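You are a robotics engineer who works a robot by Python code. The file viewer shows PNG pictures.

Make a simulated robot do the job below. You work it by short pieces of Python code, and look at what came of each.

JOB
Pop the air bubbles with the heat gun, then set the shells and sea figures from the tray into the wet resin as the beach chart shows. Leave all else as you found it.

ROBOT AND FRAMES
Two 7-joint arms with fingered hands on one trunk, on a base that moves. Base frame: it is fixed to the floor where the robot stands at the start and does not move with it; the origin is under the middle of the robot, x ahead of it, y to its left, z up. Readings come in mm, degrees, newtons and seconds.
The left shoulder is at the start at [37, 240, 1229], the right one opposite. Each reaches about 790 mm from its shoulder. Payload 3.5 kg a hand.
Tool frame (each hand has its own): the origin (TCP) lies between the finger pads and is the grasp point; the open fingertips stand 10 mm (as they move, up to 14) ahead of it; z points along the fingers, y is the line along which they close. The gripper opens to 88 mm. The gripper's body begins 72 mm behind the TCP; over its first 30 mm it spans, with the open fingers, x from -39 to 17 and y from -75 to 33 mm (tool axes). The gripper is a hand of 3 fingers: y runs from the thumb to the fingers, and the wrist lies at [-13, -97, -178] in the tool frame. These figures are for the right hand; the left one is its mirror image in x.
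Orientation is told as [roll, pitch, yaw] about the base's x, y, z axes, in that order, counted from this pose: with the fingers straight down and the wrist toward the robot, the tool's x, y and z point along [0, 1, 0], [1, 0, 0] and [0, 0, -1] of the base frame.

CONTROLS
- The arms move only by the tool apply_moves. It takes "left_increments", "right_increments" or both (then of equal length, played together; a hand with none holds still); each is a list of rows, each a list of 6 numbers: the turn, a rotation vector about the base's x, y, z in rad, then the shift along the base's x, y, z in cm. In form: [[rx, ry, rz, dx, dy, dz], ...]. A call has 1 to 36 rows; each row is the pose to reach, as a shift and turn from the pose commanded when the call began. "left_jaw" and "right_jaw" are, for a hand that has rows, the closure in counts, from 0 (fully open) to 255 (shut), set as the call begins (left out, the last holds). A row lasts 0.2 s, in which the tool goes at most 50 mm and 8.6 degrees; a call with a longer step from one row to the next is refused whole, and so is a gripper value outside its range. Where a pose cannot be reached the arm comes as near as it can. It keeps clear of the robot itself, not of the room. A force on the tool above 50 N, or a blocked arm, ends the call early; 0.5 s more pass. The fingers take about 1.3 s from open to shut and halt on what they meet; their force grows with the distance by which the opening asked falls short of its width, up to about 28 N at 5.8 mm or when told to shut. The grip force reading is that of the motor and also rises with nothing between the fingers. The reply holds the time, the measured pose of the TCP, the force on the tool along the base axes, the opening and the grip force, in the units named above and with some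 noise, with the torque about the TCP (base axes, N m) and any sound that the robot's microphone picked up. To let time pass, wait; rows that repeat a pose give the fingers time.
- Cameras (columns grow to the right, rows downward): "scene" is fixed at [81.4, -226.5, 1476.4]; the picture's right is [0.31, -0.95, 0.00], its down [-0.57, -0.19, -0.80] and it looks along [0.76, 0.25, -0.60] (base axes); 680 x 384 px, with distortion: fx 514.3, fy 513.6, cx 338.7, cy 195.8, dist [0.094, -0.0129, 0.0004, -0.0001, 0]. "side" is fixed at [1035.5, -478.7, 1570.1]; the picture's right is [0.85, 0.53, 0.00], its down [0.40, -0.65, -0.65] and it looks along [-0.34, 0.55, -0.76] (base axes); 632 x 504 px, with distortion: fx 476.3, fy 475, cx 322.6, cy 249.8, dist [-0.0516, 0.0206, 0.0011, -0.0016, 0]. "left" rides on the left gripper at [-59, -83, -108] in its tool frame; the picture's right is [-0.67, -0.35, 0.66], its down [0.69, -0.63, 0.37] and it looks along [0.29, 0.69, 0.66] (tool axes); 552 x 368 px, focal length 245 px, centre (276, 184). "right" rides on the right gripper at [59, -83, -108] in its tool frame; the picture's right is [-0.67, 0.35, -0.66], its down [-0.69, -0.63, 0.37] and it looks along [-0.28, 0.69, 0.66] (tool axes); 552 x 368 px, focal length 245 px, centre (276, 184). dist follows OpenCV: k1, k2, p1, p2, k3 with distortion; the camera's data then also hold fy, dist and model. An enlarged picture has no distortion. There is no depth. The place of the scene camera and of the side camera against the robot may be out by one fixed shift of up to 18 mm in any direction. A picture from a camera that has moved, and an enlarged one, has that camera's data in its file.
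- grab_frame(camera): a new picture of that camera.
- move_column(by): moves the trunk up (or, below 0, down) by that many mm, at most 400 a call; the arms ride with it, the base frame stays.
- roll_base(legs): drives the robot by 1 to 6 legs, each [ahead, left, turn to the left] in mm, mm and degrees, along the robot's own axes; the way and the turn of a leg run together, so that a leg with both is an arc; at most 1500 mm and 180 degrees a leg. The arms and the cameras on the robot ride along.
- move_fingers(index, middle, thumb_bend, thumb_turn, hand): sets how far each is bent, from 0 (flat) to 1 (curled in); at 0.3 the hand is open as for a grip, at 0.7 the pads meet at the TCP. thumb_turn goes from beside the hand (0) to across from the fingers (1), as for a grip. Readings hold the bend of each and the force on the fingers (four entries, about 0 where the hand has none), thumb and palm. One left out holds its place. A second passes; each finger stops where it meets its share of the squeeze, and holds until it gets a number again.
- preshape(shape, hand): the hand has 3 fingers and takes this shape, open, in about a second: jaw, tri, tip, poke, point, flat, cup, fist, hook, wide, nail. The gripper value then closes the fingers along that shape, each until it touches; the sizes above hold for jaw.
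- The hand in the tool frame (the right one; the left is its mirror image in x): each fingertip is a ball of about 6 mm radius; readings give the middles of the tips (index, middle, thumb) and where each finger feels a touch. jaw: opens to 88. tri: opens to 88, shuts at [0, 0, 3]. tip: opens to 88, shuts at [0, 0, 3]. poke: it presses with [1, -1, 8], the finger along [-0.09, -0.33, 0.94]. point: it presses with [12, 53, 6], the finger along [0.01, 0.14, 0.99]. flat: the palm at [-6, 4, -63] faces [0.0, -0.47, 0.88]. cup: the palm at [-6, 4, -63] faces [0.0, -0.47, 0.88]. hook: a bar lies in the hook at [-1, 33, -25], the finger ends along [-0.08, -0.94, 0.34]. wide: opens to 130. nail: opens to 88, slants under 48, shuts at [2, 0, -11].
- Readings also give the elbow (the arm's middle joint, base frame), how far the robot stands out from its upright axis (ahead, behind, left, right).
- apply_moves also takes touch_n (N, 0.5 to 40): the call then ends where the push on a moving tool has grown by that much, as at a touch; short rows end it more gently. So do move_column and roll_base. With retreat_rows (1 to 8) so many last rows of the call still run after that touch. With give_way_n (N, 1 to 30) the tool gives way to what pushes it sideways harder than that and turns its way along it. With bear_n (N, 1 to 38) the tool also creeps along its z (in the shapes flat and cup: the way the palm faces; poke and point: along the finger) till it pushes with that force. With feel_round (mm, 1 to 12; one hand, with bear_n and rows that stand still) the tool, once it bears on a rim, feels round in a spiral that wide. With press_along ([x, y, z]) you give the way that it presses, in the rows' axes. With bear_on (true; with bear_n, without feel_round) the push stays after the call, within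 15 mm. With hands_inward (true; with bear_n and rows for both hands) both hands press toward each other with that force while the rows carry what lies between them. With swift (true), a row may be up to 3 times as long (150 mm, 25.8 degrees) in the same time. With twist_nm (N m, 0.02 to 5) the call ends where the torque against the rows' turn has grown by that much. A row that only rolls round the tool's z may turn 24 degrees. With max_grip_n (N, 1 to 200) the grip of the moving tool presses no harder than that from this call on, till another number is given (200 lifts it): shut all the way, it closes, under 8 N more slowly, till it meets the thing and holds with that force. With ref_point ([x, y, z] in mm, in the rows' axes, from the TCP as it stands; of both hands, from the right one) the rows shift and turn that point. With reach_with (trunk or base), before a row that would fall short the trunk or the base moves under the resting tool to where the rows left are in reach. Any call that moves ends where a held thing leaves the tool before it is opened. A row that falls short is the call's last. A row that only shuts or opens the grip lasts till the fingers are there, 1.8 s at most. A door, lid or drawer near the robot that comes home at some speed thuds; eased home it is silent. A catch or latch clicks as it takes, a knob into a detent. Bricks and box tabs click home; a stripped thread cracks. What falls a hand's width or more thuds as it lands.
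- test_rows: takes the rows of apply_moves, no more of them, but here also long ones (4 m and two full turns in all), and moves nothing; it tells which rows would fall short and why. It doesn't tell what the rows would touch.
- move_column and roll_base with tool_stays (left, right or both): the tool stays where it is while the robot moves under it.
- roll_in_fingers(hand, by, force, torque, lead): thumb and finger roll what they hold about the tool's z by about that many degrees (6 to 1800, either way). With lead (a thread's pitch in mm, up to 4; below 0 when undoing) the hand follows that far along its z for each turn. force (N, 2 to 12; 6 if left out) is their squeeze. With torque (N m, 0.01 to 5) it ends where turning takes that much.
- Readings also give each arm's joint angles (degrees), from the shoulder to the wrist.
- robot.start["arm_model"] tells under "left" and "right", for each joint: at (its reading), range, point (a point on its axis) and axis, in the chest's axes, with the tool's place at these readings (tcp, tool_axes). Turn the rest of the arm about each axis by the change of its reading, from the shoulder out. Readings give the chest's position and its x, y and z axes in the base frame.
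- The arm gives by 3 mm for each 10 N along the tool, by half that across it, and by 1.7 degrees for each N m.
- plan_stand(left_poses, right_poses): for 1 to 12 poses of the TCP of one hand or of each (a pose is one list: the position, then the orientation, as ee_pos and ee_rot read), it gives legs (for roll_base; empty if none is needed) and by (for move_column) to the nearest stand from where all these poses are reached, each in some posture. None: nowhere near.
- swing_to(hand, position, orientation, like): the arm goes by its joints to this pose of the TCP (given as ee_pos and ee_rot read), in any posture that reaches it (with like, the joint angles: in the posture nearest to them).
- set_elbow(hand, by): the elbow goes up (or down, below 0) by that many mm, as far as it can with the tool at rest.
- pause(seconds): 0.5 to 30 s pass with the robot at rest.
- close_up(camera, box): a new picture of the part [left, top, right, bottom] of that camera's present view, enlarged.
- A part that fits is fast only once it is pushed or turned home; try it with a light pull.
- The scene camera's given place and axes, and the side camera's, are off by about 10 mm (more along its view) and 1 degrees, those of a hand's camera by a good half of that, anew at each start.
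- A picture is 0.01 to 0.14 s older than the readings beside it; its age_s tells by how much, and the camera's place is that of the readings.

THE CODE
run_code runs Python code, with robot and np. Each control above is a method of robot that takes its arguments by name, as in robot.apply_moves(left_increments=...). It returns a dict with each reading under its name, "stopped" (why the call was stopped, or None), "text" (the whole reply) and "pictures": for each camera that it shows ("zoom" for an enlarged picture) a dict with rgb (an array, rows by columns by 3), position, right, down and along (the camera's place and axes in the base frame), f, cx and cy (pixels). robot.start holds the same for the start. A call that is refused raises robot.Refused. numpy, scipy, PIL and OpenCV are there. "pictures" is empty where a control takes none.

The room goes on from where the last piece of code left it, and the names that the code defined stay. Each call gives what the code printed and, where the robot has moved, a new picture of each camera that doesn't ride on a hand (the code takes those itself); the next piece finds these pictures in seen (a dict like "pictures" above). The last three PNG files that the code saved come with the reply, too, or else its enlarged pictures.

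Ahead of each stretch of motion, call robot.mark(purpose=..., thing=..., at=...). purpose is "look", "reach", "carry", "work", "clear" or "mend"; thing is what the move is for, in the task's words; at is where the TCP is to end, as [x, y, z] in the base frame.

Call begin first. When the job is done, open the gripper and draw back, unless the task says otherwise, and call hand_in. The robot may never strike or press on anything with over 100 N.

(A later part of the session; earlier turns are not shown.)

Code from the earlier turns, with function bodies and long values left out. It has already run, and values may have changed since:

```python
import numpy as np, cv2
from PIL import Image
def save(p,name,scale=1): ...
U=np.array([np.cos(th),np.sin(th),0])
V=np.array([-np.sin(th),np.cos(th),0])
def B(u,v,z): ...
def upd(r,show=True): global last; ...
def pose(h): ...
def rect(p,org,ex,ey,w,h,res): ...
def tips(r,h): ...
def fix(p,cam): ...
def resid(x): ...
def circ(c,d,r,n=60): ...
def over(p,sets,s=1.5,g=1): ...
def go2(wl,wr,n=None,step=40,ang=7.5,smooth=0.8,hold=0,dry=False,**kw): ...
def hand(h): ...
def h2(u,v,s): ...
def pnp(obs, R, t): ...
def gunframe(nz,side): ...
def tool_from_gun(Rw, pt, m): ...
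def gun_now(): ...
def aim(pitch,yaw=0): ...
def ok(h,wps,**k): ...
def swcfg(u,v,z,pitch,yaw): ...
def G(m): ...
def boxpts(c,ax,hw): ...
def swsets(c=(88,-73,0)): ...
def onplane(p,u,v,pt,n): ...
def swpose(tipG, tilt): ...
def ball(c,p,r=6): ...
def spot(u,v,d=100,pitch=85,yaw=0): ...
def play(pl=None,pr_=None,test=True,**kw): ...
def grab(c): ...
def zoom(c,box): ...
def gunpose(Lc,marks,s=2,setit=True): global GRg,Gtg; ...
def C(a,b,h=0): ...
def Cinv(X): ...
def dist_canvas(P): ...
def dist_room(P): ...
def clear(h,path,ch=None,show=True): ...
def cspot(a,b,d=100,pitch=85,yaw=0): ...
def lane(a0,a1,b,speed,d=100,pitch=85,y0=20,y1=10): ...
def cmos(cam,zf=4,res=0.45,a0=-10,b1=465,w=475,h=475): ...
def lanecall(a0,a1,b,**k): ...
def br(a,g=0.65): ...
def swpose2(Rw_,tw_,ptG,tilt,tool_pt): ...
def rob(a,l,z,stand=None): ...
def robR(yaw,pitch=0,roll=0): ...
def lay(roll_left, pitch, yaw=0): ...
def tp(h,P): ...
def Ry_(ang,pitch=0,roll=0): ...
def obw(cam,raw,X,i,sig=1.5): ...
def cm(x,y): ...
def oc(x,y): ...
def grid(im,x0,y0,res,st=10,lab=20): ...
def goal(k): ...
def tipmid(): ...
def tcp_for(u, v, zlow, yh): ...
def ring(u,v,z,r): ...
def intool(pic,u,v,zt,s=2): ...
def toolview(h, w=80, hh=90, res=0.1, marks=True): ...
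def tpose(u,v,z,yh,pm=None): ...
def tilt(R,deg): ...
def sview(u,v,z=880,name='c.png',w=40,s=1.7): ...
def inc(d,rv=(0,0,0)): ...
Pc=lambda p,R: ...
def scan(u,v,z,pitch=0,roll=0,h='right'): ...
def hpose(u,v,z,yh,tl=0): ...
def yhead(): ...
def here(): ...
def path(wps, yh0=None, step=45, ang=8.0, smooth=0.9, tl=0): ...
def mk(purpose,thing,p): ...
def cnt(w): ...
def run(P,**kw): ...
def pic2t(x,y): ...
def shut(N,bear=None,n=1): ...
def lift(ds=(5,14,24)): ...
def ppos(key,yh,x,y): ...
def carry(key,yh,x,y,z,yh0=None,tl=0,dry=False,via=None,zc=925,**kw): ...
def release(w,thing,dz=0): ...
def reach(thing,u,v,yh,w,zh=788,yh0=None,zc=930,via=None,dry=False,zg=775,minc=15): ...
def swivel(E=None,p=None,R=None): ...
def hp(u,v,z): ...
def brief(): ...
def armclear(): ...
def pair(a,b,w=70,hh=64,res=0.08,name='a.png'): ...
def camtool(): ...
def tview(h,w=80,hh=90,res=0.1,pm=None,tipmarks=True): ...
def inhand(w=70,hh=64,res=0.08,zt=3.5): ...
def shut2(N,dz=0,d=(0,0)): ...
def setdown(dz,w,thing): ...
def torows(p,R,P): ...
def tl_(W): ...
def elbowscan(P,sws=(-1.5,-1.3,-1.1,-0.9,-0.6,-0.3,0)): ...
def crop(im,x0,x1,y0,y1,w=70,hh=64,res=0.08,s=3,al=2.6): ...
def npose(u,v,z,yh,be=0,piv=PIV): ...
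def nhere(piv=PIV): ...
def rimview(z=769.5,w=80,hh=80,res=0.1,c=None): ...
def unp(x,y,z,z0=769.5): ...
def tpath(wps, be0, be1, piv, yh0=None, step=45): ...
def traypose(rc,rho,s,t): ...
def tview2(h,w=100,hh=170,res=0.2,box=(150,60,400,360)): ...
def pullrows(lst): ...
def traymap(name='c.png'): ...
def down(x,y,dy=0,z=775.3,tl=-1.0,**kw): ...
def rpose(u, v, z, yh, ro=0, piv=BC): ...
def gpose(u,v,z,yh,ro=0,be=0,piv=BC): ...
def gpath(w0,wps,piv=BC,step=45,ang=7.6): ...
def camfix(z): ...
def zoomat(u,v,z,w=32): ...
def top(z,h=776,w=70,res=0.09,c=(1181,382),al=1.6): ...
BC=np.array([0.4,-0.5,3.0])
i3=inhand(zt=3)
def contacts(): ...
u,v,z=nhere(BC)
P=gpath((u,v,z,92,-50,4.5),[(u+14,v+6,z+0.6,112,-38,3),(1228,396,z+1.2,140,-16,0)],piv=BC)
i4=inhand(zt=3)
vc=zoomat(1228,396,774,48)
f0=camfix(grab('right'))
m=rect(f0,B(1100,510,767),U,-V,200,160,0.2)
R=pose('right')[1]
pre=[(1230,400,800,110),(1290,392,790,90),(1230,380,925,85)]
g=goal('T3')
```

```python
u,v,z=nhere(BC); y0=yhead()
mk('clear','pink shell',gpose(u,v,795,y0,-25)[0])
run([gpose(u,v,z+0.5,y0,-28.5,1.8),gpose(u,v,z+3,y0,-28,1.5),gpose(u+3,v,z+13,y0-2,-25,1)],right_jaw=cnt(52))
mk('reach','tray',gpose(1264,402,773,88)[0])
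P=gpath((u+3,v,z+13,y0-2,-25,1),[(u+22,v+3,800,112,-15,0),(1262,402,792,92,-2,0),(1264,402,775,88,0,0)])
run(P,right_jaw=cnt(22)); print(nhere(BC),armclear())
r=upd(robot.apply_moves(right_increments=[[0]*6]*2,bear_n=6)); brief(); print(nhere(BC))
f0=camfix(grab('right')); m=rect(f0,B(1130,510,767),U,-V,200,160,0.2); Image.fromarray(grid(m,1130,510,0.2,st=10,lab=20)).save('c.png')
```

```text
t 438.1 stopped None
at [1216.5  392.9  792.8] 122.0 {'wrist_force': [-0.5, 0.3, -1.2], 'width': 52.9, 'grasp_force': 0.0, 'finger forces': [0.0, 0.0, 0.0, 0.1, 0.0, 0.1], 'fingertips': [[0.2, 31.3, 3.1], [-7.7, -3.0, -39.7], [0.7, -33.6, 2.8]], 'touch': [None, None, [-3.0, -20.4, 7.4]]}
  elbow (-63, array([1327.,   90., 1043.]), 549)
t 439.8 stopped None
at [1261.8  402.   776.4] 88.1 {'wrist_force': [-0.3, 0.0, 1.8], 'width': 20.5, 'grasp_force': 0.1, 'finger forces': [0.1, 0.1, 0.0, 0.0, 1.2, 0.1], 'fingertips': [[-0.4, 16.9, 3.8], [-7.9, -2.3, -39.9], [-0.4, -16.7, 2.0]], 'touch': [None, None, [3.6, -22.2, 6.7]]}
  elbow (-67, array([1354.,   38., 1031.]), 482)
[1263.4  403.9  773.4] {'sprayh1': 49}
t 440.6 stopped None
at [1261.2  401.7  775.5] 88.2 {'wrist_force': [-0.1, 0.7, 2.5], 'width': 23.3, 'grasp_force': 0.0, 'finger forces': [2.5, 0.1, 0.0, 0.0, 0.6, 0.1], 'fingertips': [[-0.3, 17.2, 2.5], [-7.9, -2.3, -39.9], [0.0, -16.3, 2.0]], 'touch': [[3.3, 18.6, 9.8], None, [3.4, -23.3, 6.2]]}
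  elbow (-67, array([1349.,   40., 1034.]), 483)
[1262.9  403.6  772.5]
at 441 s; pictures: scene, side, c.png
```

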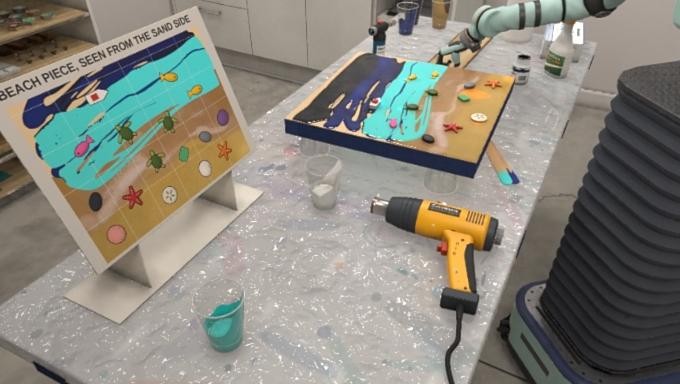

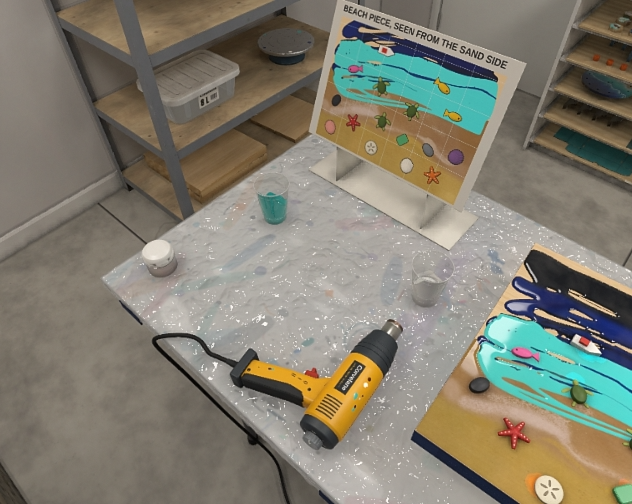

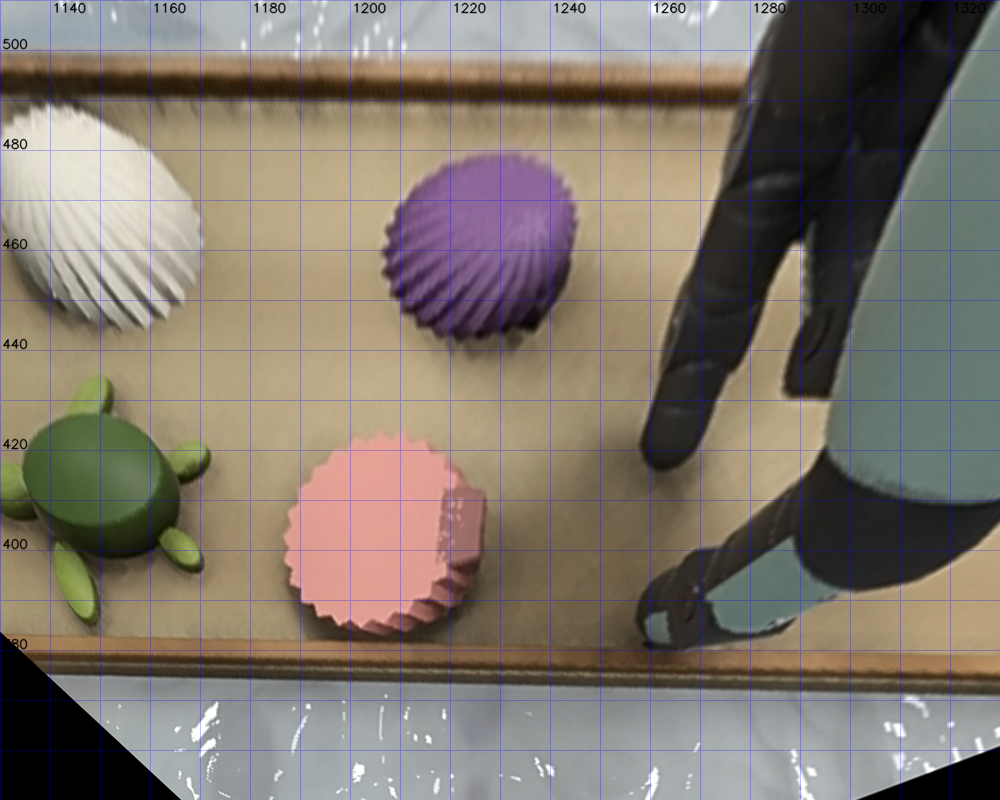

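```python
d=U*138-V*14
rows=[inc(d*t) for t in (0,0.03,0.12,0.27,0.45,0.63,0.8,0.93,1.0)]
mk('work','tray',pose('right')[0]+d)
r=upd(robot.apply_moves(right_increments=rows,bear_n=7)); brief(); print(nhere(BC),armclear())
traymap('a.png')
f0=camfix(grab('right')); m=rect(f0,B(1230,490,767),U,-V,200,160,0.2); Image.fromarray(grid(m,1230,490,0.2,st=10,lab=20)).save('c.png')
```

```text
t 442.9 stopped None
at [1396.4  388.4  775.9] 88.2 {'wrist_force': [-2.3, 2.4, 5.4], 'width': 24.3, 'grasp_force': 1.2, 'finger forces': [2.0, 0.0, 0.1, 0.1, 6.0, 0.0], 'fingertips': [[-0.4, 16.5, 2.8], [-7.9, -2.3, -39.9], [-1.6, -18.6, 1.3]], 'touch': [[3.1, 18.4, 9.6], None, [2.1, -22.3, 7.9]]}
  elbow (-86, array([1399.,   34., 1078.]), 525)
[1398.   390.2  772.9] {'sprayh1': 18, 'sprayh2': 19, 'sprayh3': 29}
at 443 s; pictures: scene, side, a.png, c.png
```

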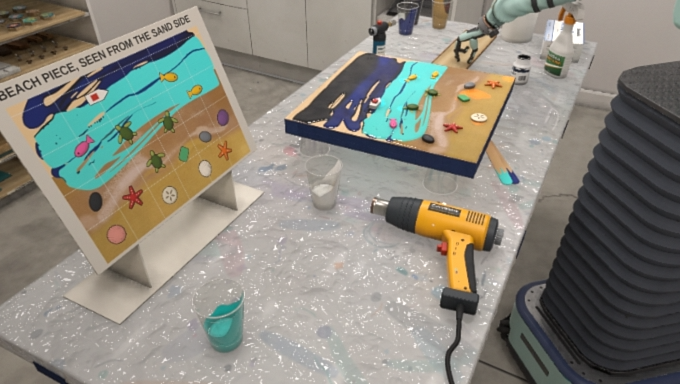

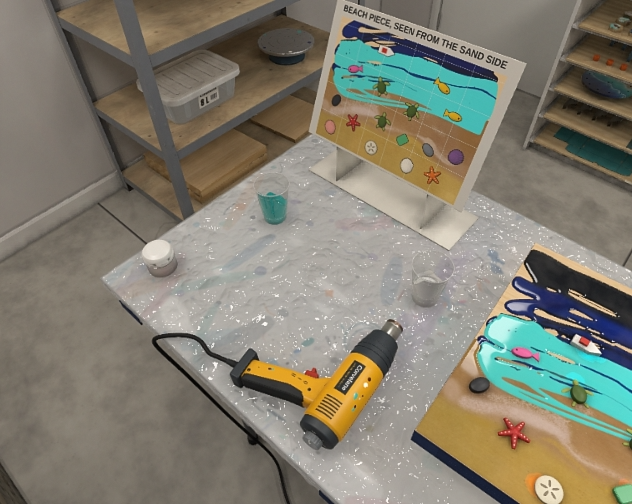

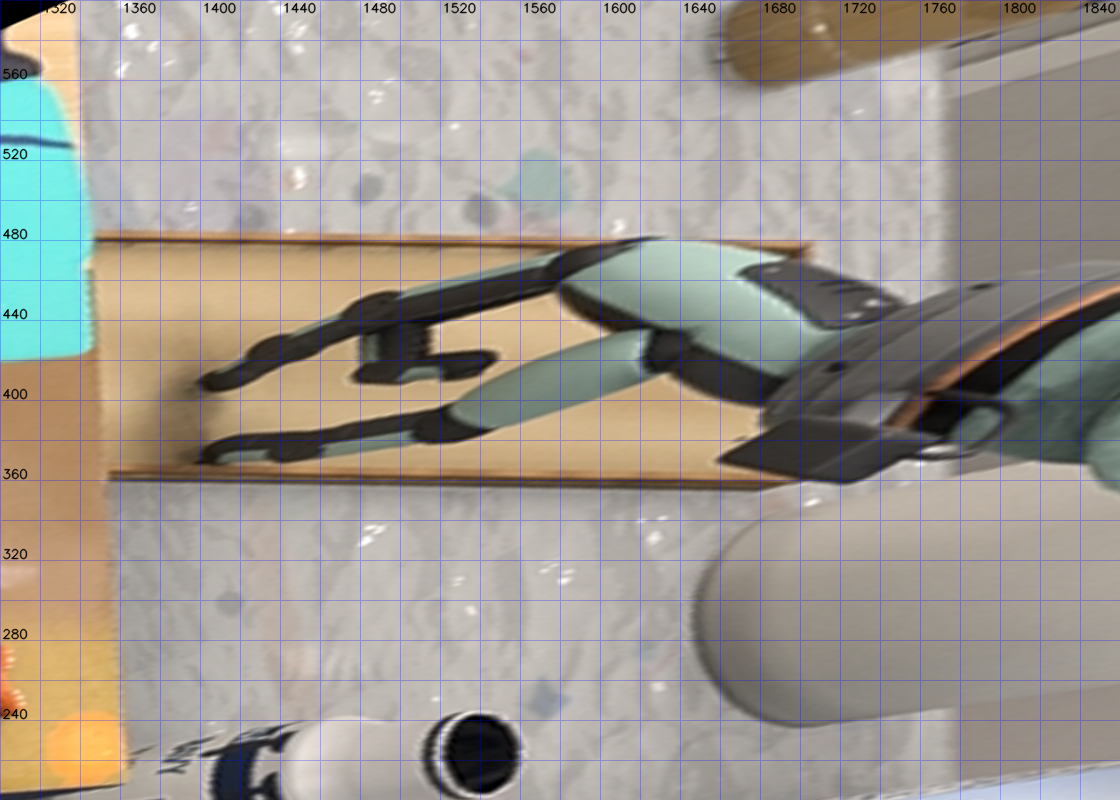

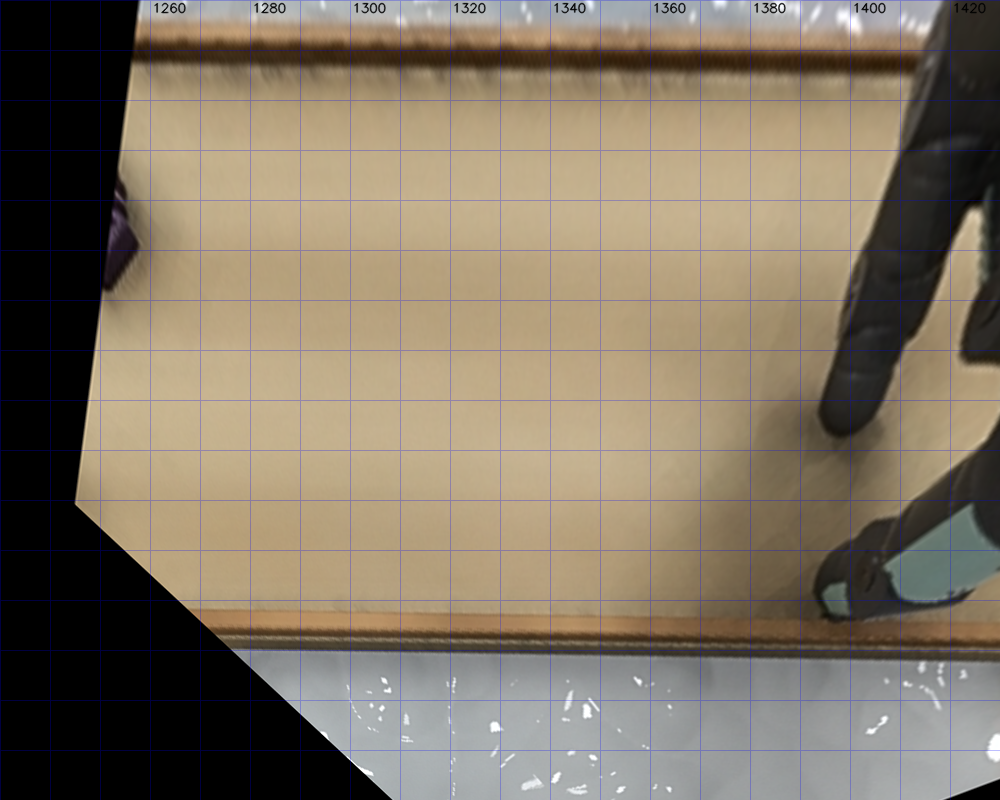

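```python
u,v,z=nhere(BC); y0=yhead()
P=gpath((u,v,z,y0,0,0),[(u-6,v,z+14,y0,0,0),(1275,369,792,78,0,-6),(1262,366,785,77,0,-7),(1262,366,773.5,77,0,-7)])
clear('right',P+[gpose(1384,378,773,80,0,-7)]); mk('mend','tray',P[-1][0]); run(P,right_jaw=cnt(20)); print(nhere(BC),armclear())
shut(6,bear=4.5,n=2); contacts()
f0=camfix(grab('right')); m=rect(f0,B(1130,490,767),U,-V,200,160,0.2); Image.fromarray(grid(m,1130,490,0.2,st=10,lab=20)).save('c.png')
z_=zoom('scene',[470,18,540,58]); save(z_,'b.png',1.6)
```

```text
right {'wrist': (55, 'navy', 5), 'flange': (53, 'navy', 5), 'cam': (50, 'canvas', 4), 'knuckles': (56, 'table', 5), 'forearm(low elbow)': (22, 'sprayh1', 0), 'elbow(low)': (52, 'sprayh1', 0)}
t 443.9 stopped stopped in row 3 (right hand): the held thing left the tool; the commanded pose is now the measured one
at [1382.7  384.6  780.2] 87.1 {'wrist_force': [0.0, -0.3, -1.1], 'width': 21.3, 'grasp_force': 1.7, 'finger forces': [0.0, 0.0, 0.1, 0.0, 0.0, 0.0], 'fingertips': [[0.0, 15.8, 3.0], [-6.9, -2.7, -42.1], [0.1, -16.7, 2.3]], 'touch': [[3.1, 18.4, 9.6], None, [2.1, -22.3, 7.9]]}
  elbow (-84, array([1397.,   27., 1077.]), 510)
[1384.4  386.4  777.2] {'sprayh1': 20, 'sprayh2': 24, 'sprayh3': 38}
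t 445.6 stopped None
at [1381.4  384.5  779.5] 87.0 {'wrist_force': [0.0, 0.8, 0.2], 'width': 0.0, 'grasp_force': 5.9, 'finger forces': [0.0, 0.0, 0.0, 0.0, 0.1, 0.1], 'fingertips': [[0.3, 2.3, 3.3], [-6.9, -2.9, -44.7], [-0.5, -6.0, 2.4]], 'touch': [[3.1, 18.4, 9.6], None, [2.1, -22.3, 7.9]]}
  elbow (-84, array([1395.,   27., 1075.]), 511)
0 [ 2.8 16.1  6.3] world -1.9 16.3 -6.2
2 [  2.6 -16.3   5.5] world -3.5 -16.1 -5.6
at 446 s; pictures: scene, side, c.png, b.png
```

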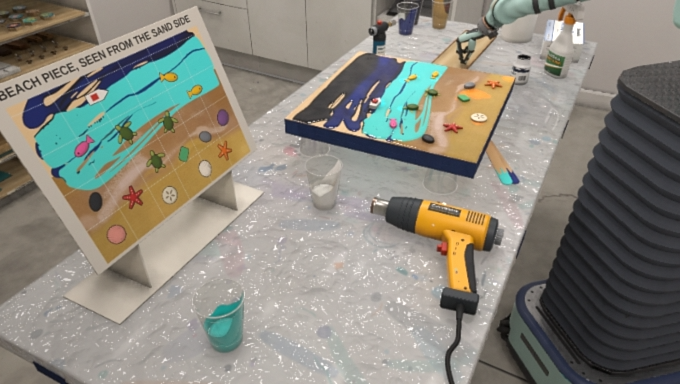

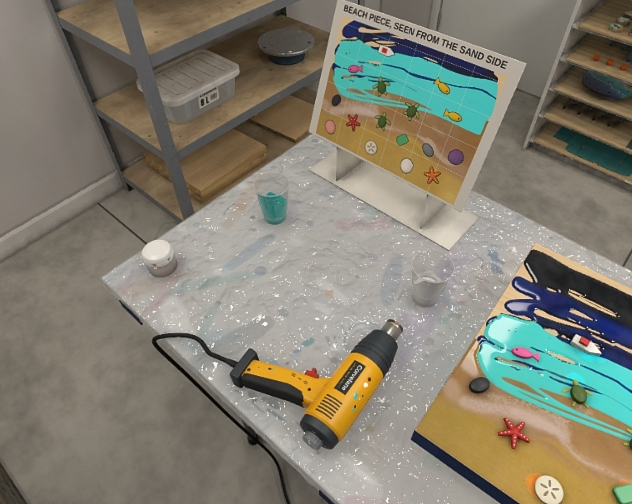

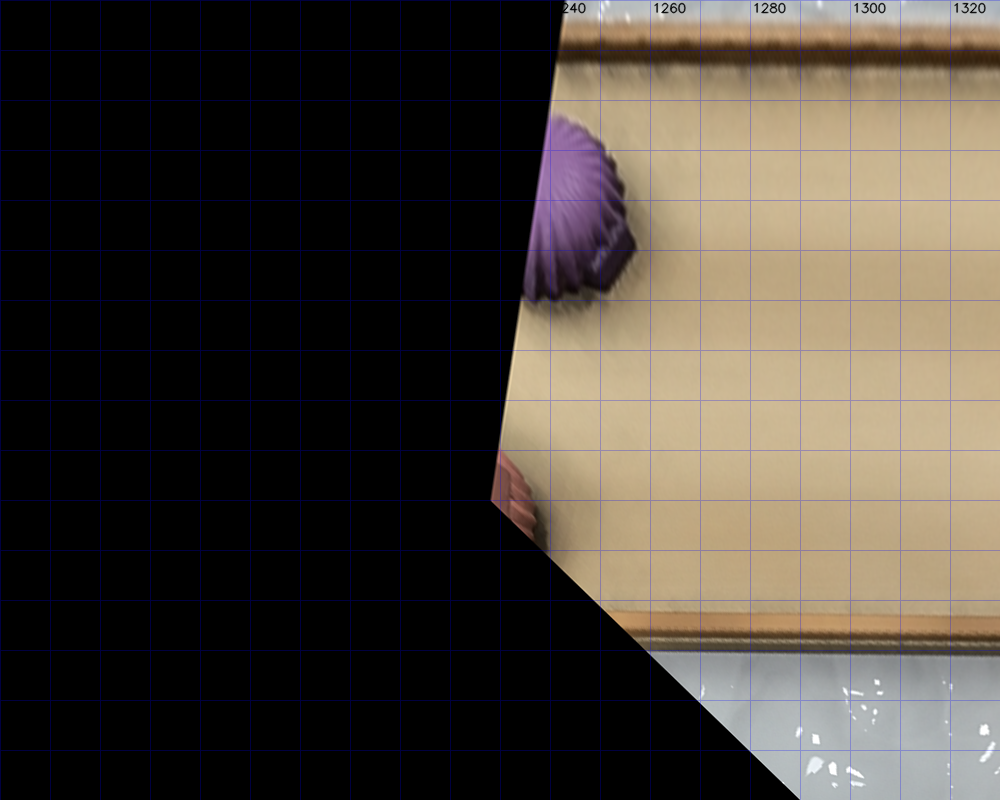

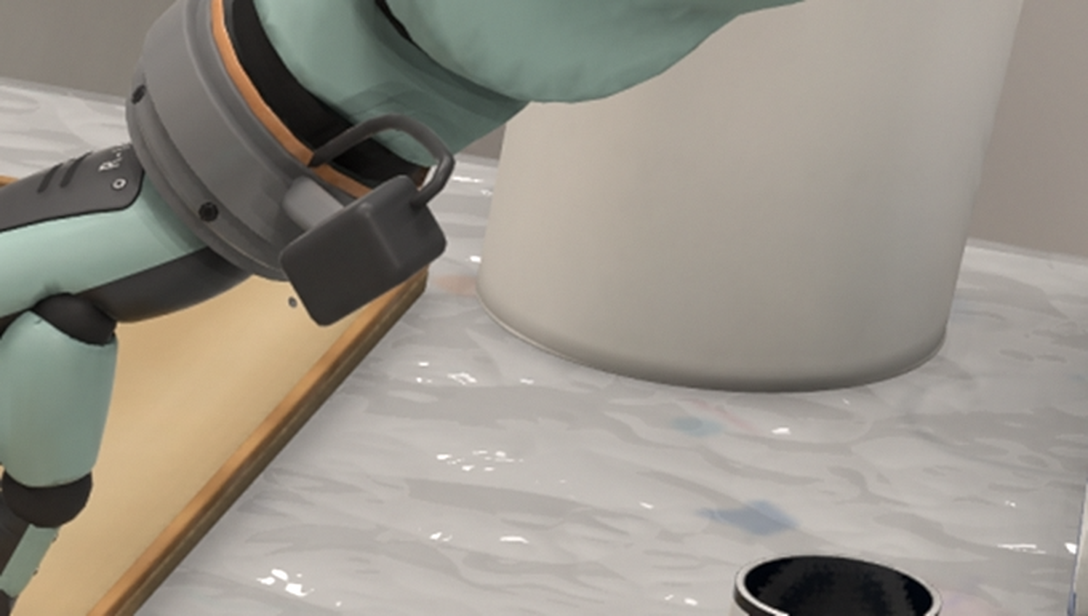

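```python
u,v,z=nhere(BC); y0=yhead()
P=gpath((u,v,z,y0,0,0),[(u-20,v-3,z+12,y0-1,0,0),(1275,368,792,78,0,-6),(1262,365.5,785,77,0,-7),(1262,365.5,773.5,77,0,-7)])
mk('mend','tray',P[-1][0]); r=run(P,right_jaw=cnt(20)); print(nhere(BC),armclear())
if r and not r['stopped']:
    shut(6,bear=4.5,n=2); contacts()
f0=camfix(grab('right')); m=rect(f0,B(1130,490,767),U,-V,200,160,0.2); Image.fromarray(grid(m,1130,490,0.2,st=10,lab=20)).save('c.png')
```

```text
t 447.1 stopped None
at [1260.3  362.7  776.6] 77.3 {'wrist_force': [-0.5, 0.1, -0.5], 'width': 19.5, 'grasp_force': 0.0, 'finger forces': [0.0, 0.1, 0.0, 0.0, 0.0, 0.1], 'fingertips': [[-0.2, 16.3, 3.0], [-7.1, -3.3, -39.2], [-0.3, -17.2, 2.3]], 'touch': [[3.1, 18.4, 9.6], None, [2.1, -22.3, 7.9]]}
  elbow (-57, array([1341.,  -19.,  996.]), 440)
[1262.3  364.5  773.9] {}
t 448.6 stopped None
at [1259.9  362.6  776. ] 77.4 {'wrist_force': [0.5, 0.2, 5.5], 'width': 0.2, 'grasp_force': 5.3, 'finger forces': [7.9, 0.0, 0.1, 0.1, 0.0, 0.0], 'fingertips': [[2.7, 0.7, 2.2], [-6.9, -3.1, -42.2], [0.4, -7.1, 2.0]], 'touch': [[2.3, -0.3, 5.1], None, None]}
  elbow (-56, array([1339.,  -21.,  996.]), 440)
0 [-0.4 -1.   2.9] world 0.3 -0.7 -3.0
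at 449 s; pictures: scene, side, c.png
```

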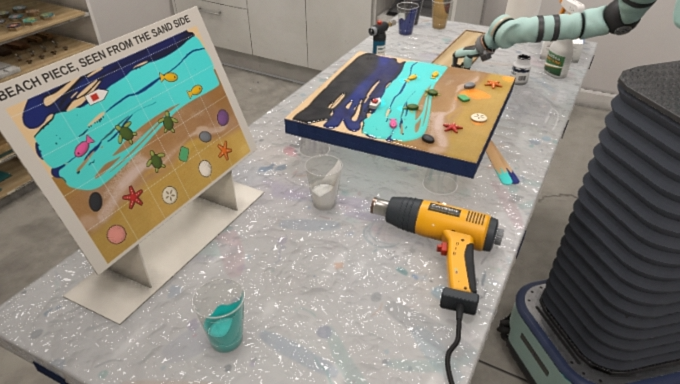

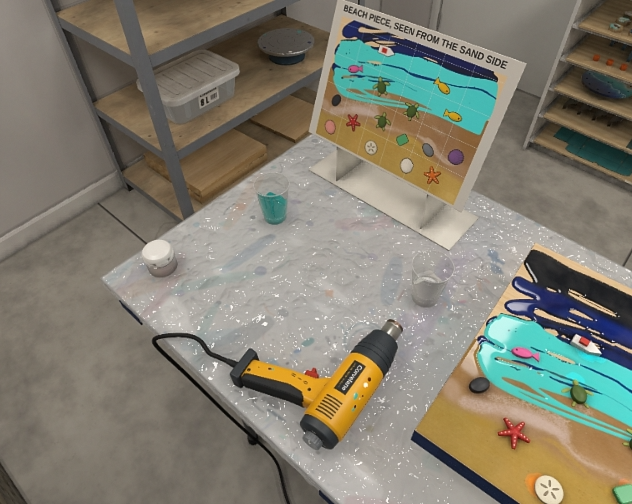

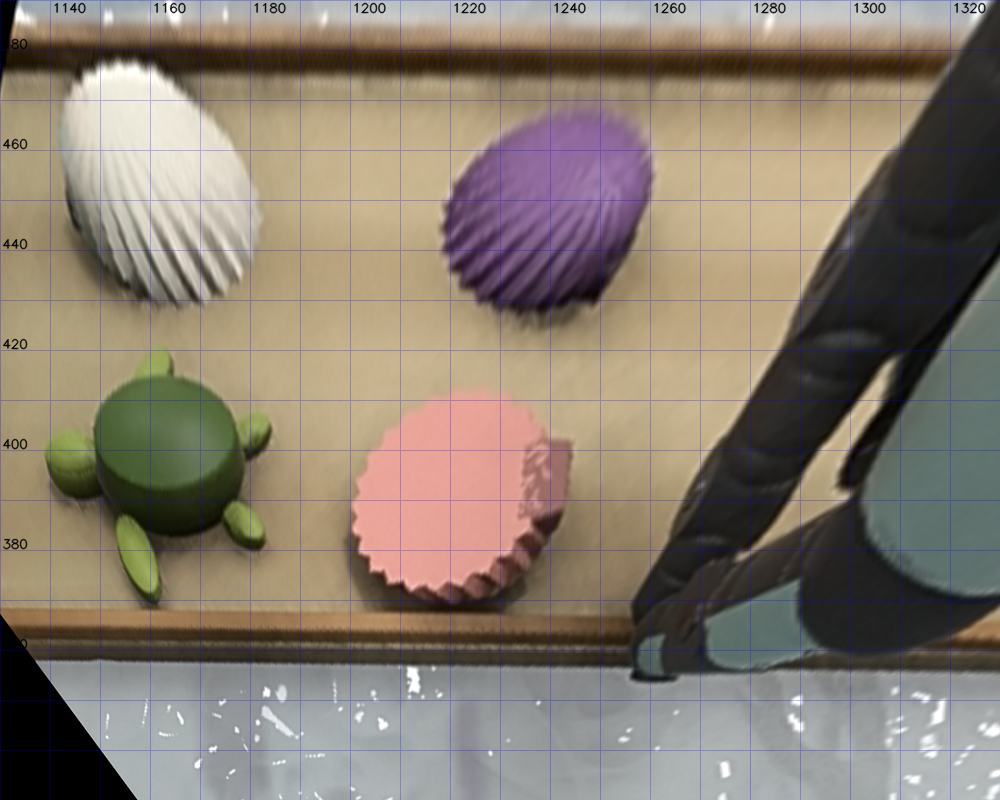

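```python
rows=[inc(U*a+V*b) for a,b in ((3,1),(12,3),(28,5),(48,7),(68,8),(88,9),(105,9),(117,9),(122,9))]
mk('work','tray',pose('right')[0]+U*122+V*9)
r=upd(robot.apply_moves(right_increments=rows,bear_n=5.5)); brief(); print(nhere(BC),armclear())
traymap('a.png')
f0=camfix(grab('right')); m=rect(f0,B(1230,490,767),U,-V,200,160,0.2); Image.fromarray(grid(m,1230,490,0.2,st=10,lab=20)).save('c.png')
```

```text
t 450.8 stopped None
at [1381.8  371.8  778. ] 77.3 {'wrist_force': [-2.8, -0.8, 5.1], 'width': 0.1, 'grasp_force': 5.7, 'finger forces': [0.0, 0.0, 0.1, 0.1, 0.1, 0.1], 'fingertips': [[2.1, 1.1, 3.4], [-6.9, -1.6, -49.4], [0.9, -5.1, 1.2]], 'touch': [[2.3, -0.3, 5.1], None, None]}
  elbow (-77, array([1391.,   -7., 1050.]), 487)
[1383.9  373.7  775.3] {'navy': 61, 'spray': 63, 'sprayh1': 7, 'sprayh2': 23, 'sprayh3': 47}
at 451 s; pictures: scene, side, a.png, c.png
```

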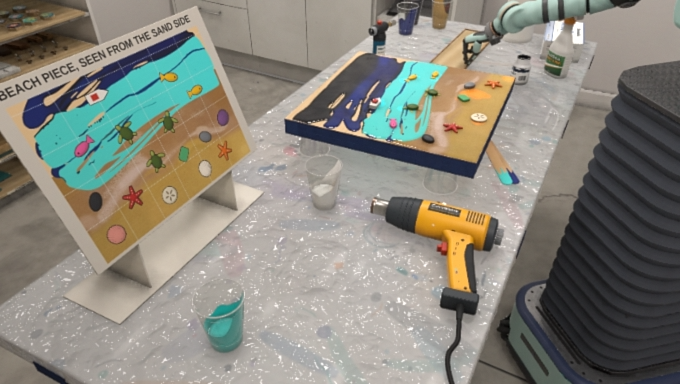

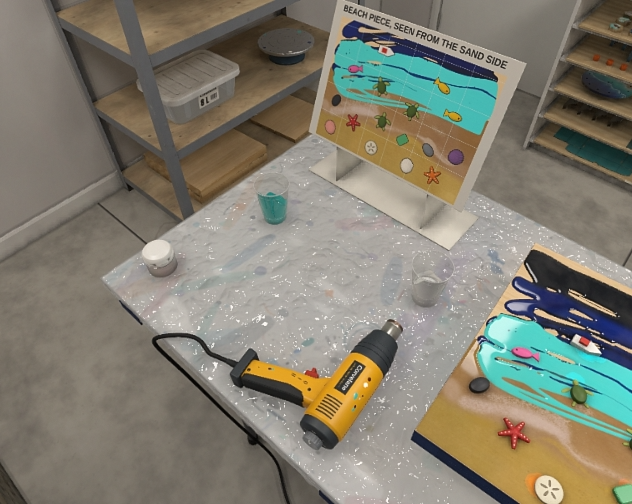

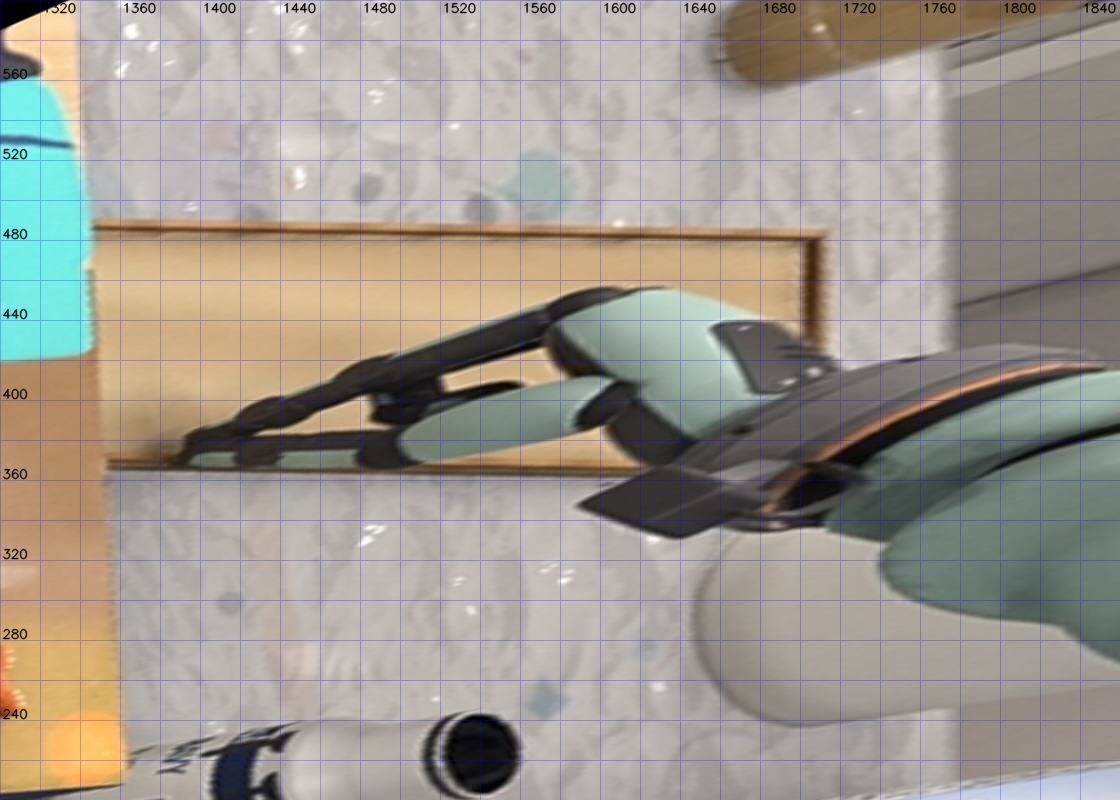

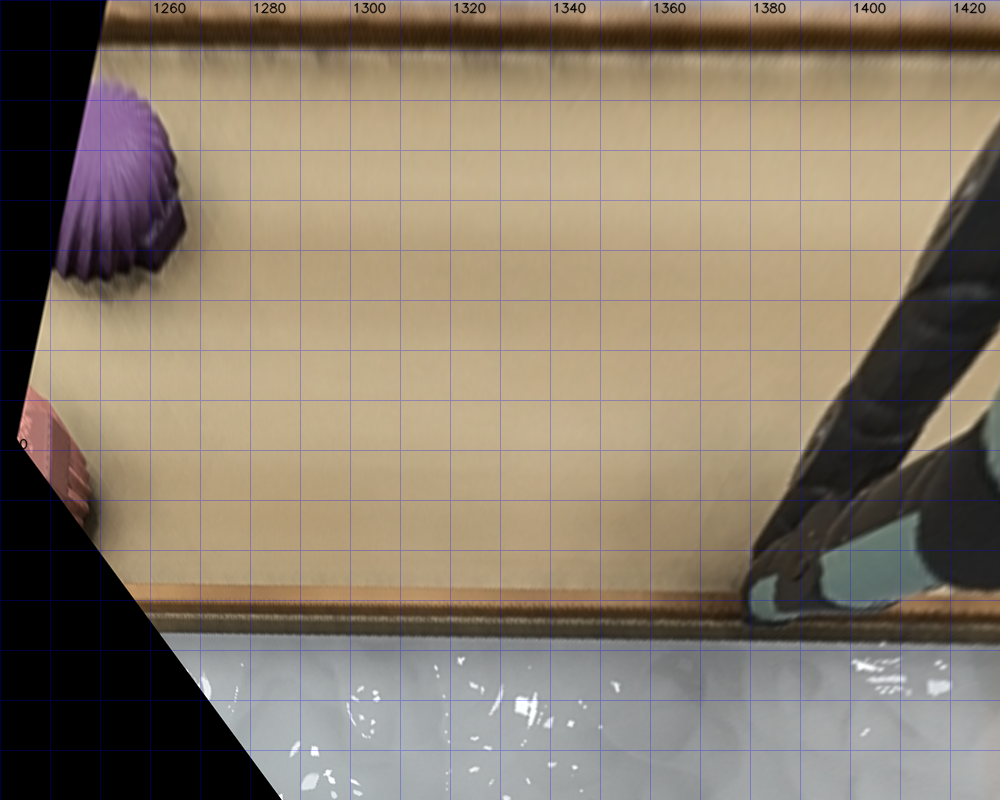

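```python
z_=zoom('scene',[520,0,610,85]); save(z_,'b.png',1.4)
u,v,z=nhere(BC); y0=yhead()
P=gpath((u,v,z,y0,0,-7),[(u-8,v+4,z+14,y0,0,-6),(1300,415,805,86,0,-1),(1264,427,800,89,0,0)])
clear('right',P); mk('mend','tray',hpose(1262,427,759,89)[0]); r=run(P,right_jaw=cnt(60)); print(nhere(BC),armclear())
if r and not r['stopped']:
    r=upd(robot.preshape(shape='wide',hand='right')); brief()
    run([hpose(1262,427,z,89) for z in (797,786,778)],right_jaw=0)
    Image.fromarray(tview2(769.5,w=140,res=0.17)).save('a.png')
```

```text
right {'wrist': (70, 'navy', 0), 'flange': (61, 'navy', 0), 'cam': (79, 'navy', 0), 'knuckles': (70, 'table', 0), 'forearm(low elbow)': (30, 'sprayh1', 0), 'elbow(low)': (50, 'sprayh1', 3)}
t 452.3 stopped None
at [1262.5  427.2  802.2] 88.9 {'wrist_force': [0.3, 0.0, 0.0], 'width': 59.8, 'grasp_force': 0.1, 'finger forces': [0.0, 0.1, 0.0, 0.1, 0.0, 0.1], 'fingertips': [[-0.4, 35.8, 3.1], [-6.9, -4.1, -40.4], [0.4, -36.4, 2.3]], 'touch': [[2.3, -0.3, 5.1], None, None]}
  elbow (-71, array([1359.,   68., 1055.]), 489)
[1264.1  429.1  799.2] {'sprayh1': 54}
t 453.2 stopped None
at [1262.4  427.   802.7] 88.9 {'wrist_force': [0.3, 0.7, 0.4], 'width': 127.5, 'grasp_force': 0.0, 'finger forces': [0.1, 0.0, 0.0, 0.0, 0.0, 0.0], 'fingertips': [[5.5, 69.7, -11.9], [-9.1, 69.7, -11.2], [0.2, -69.4, -11.8]], 'touch': [[2.3, -0.3, 5.1], None, None]}
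  elbow (-71, array([1362.,   66., 1054.]), 488)
t 454.2 stopped None
at [1261.9  426.   777.1] 89.1 {'wrist_force': [-1.1, 0.1, -0.4], 'width': 129.5, 'grasp_force': 0.0, 'finger forces': [0.0, 0.1, 0.0, 0.1, 0.0, 0.0], 'fingertips': [[5.5, 69.7, -11.9], [-9.1, 71.8, -11.1], [0.0, -70.9, -12.6]], 'touch': [[2.3, -0.3, 5.1], None, None]}
  elbow (-70, array([1347.,   68., 1043.]), 501)
at 454 s; pictures: scene, side, b.png, a.png
```

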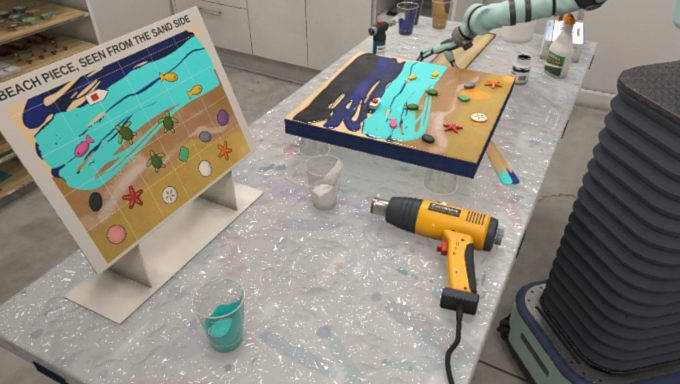

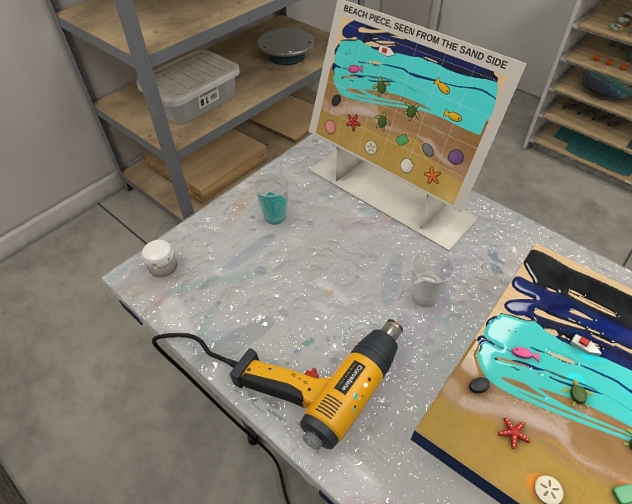

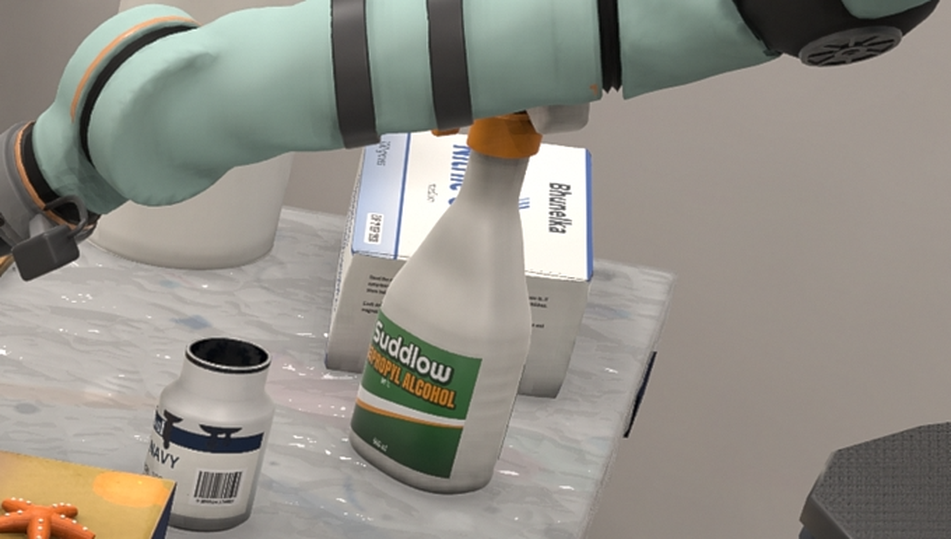

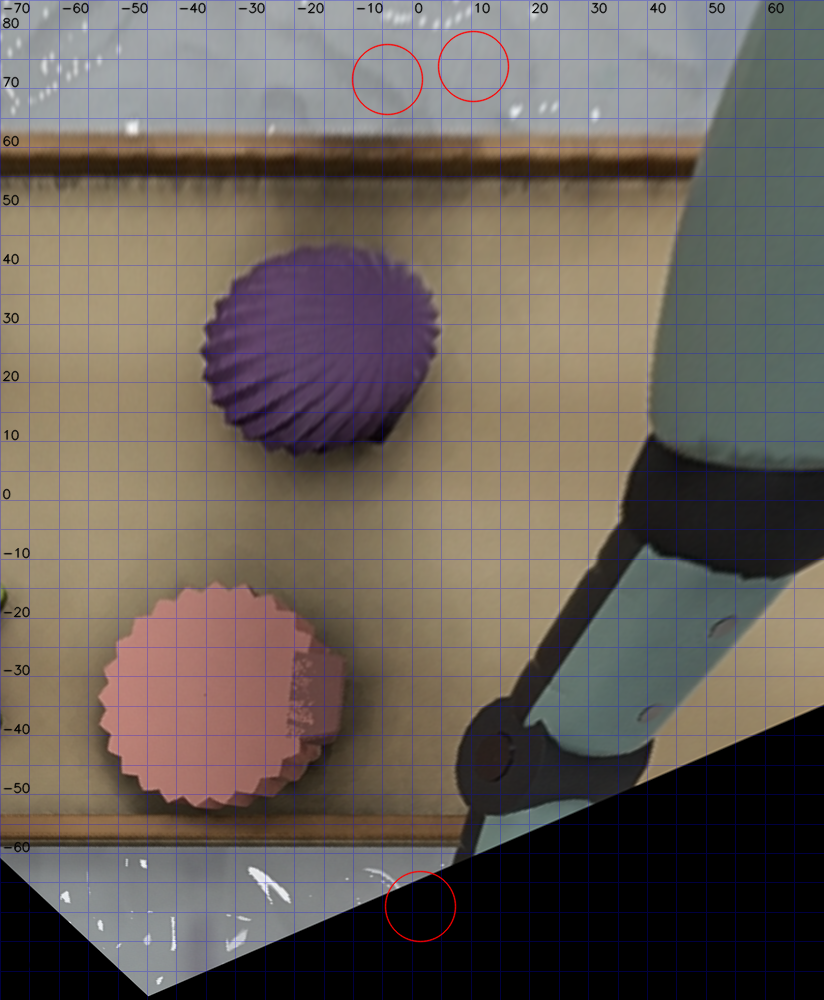

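```python
import inspect
print(here(), yhead())
```

```text
[1261.9  426.   777.1] 89.14999999999999
at 454 s; pictures: none, as the robot has not moved
```

```python
traymap('c.png')
p=grab('side'); save(p,'a.png',2)
p=grab('scene'); save(p,'b.png',2)
```

```text
at 454 s; pictures: c.png, a.png, b.png
```

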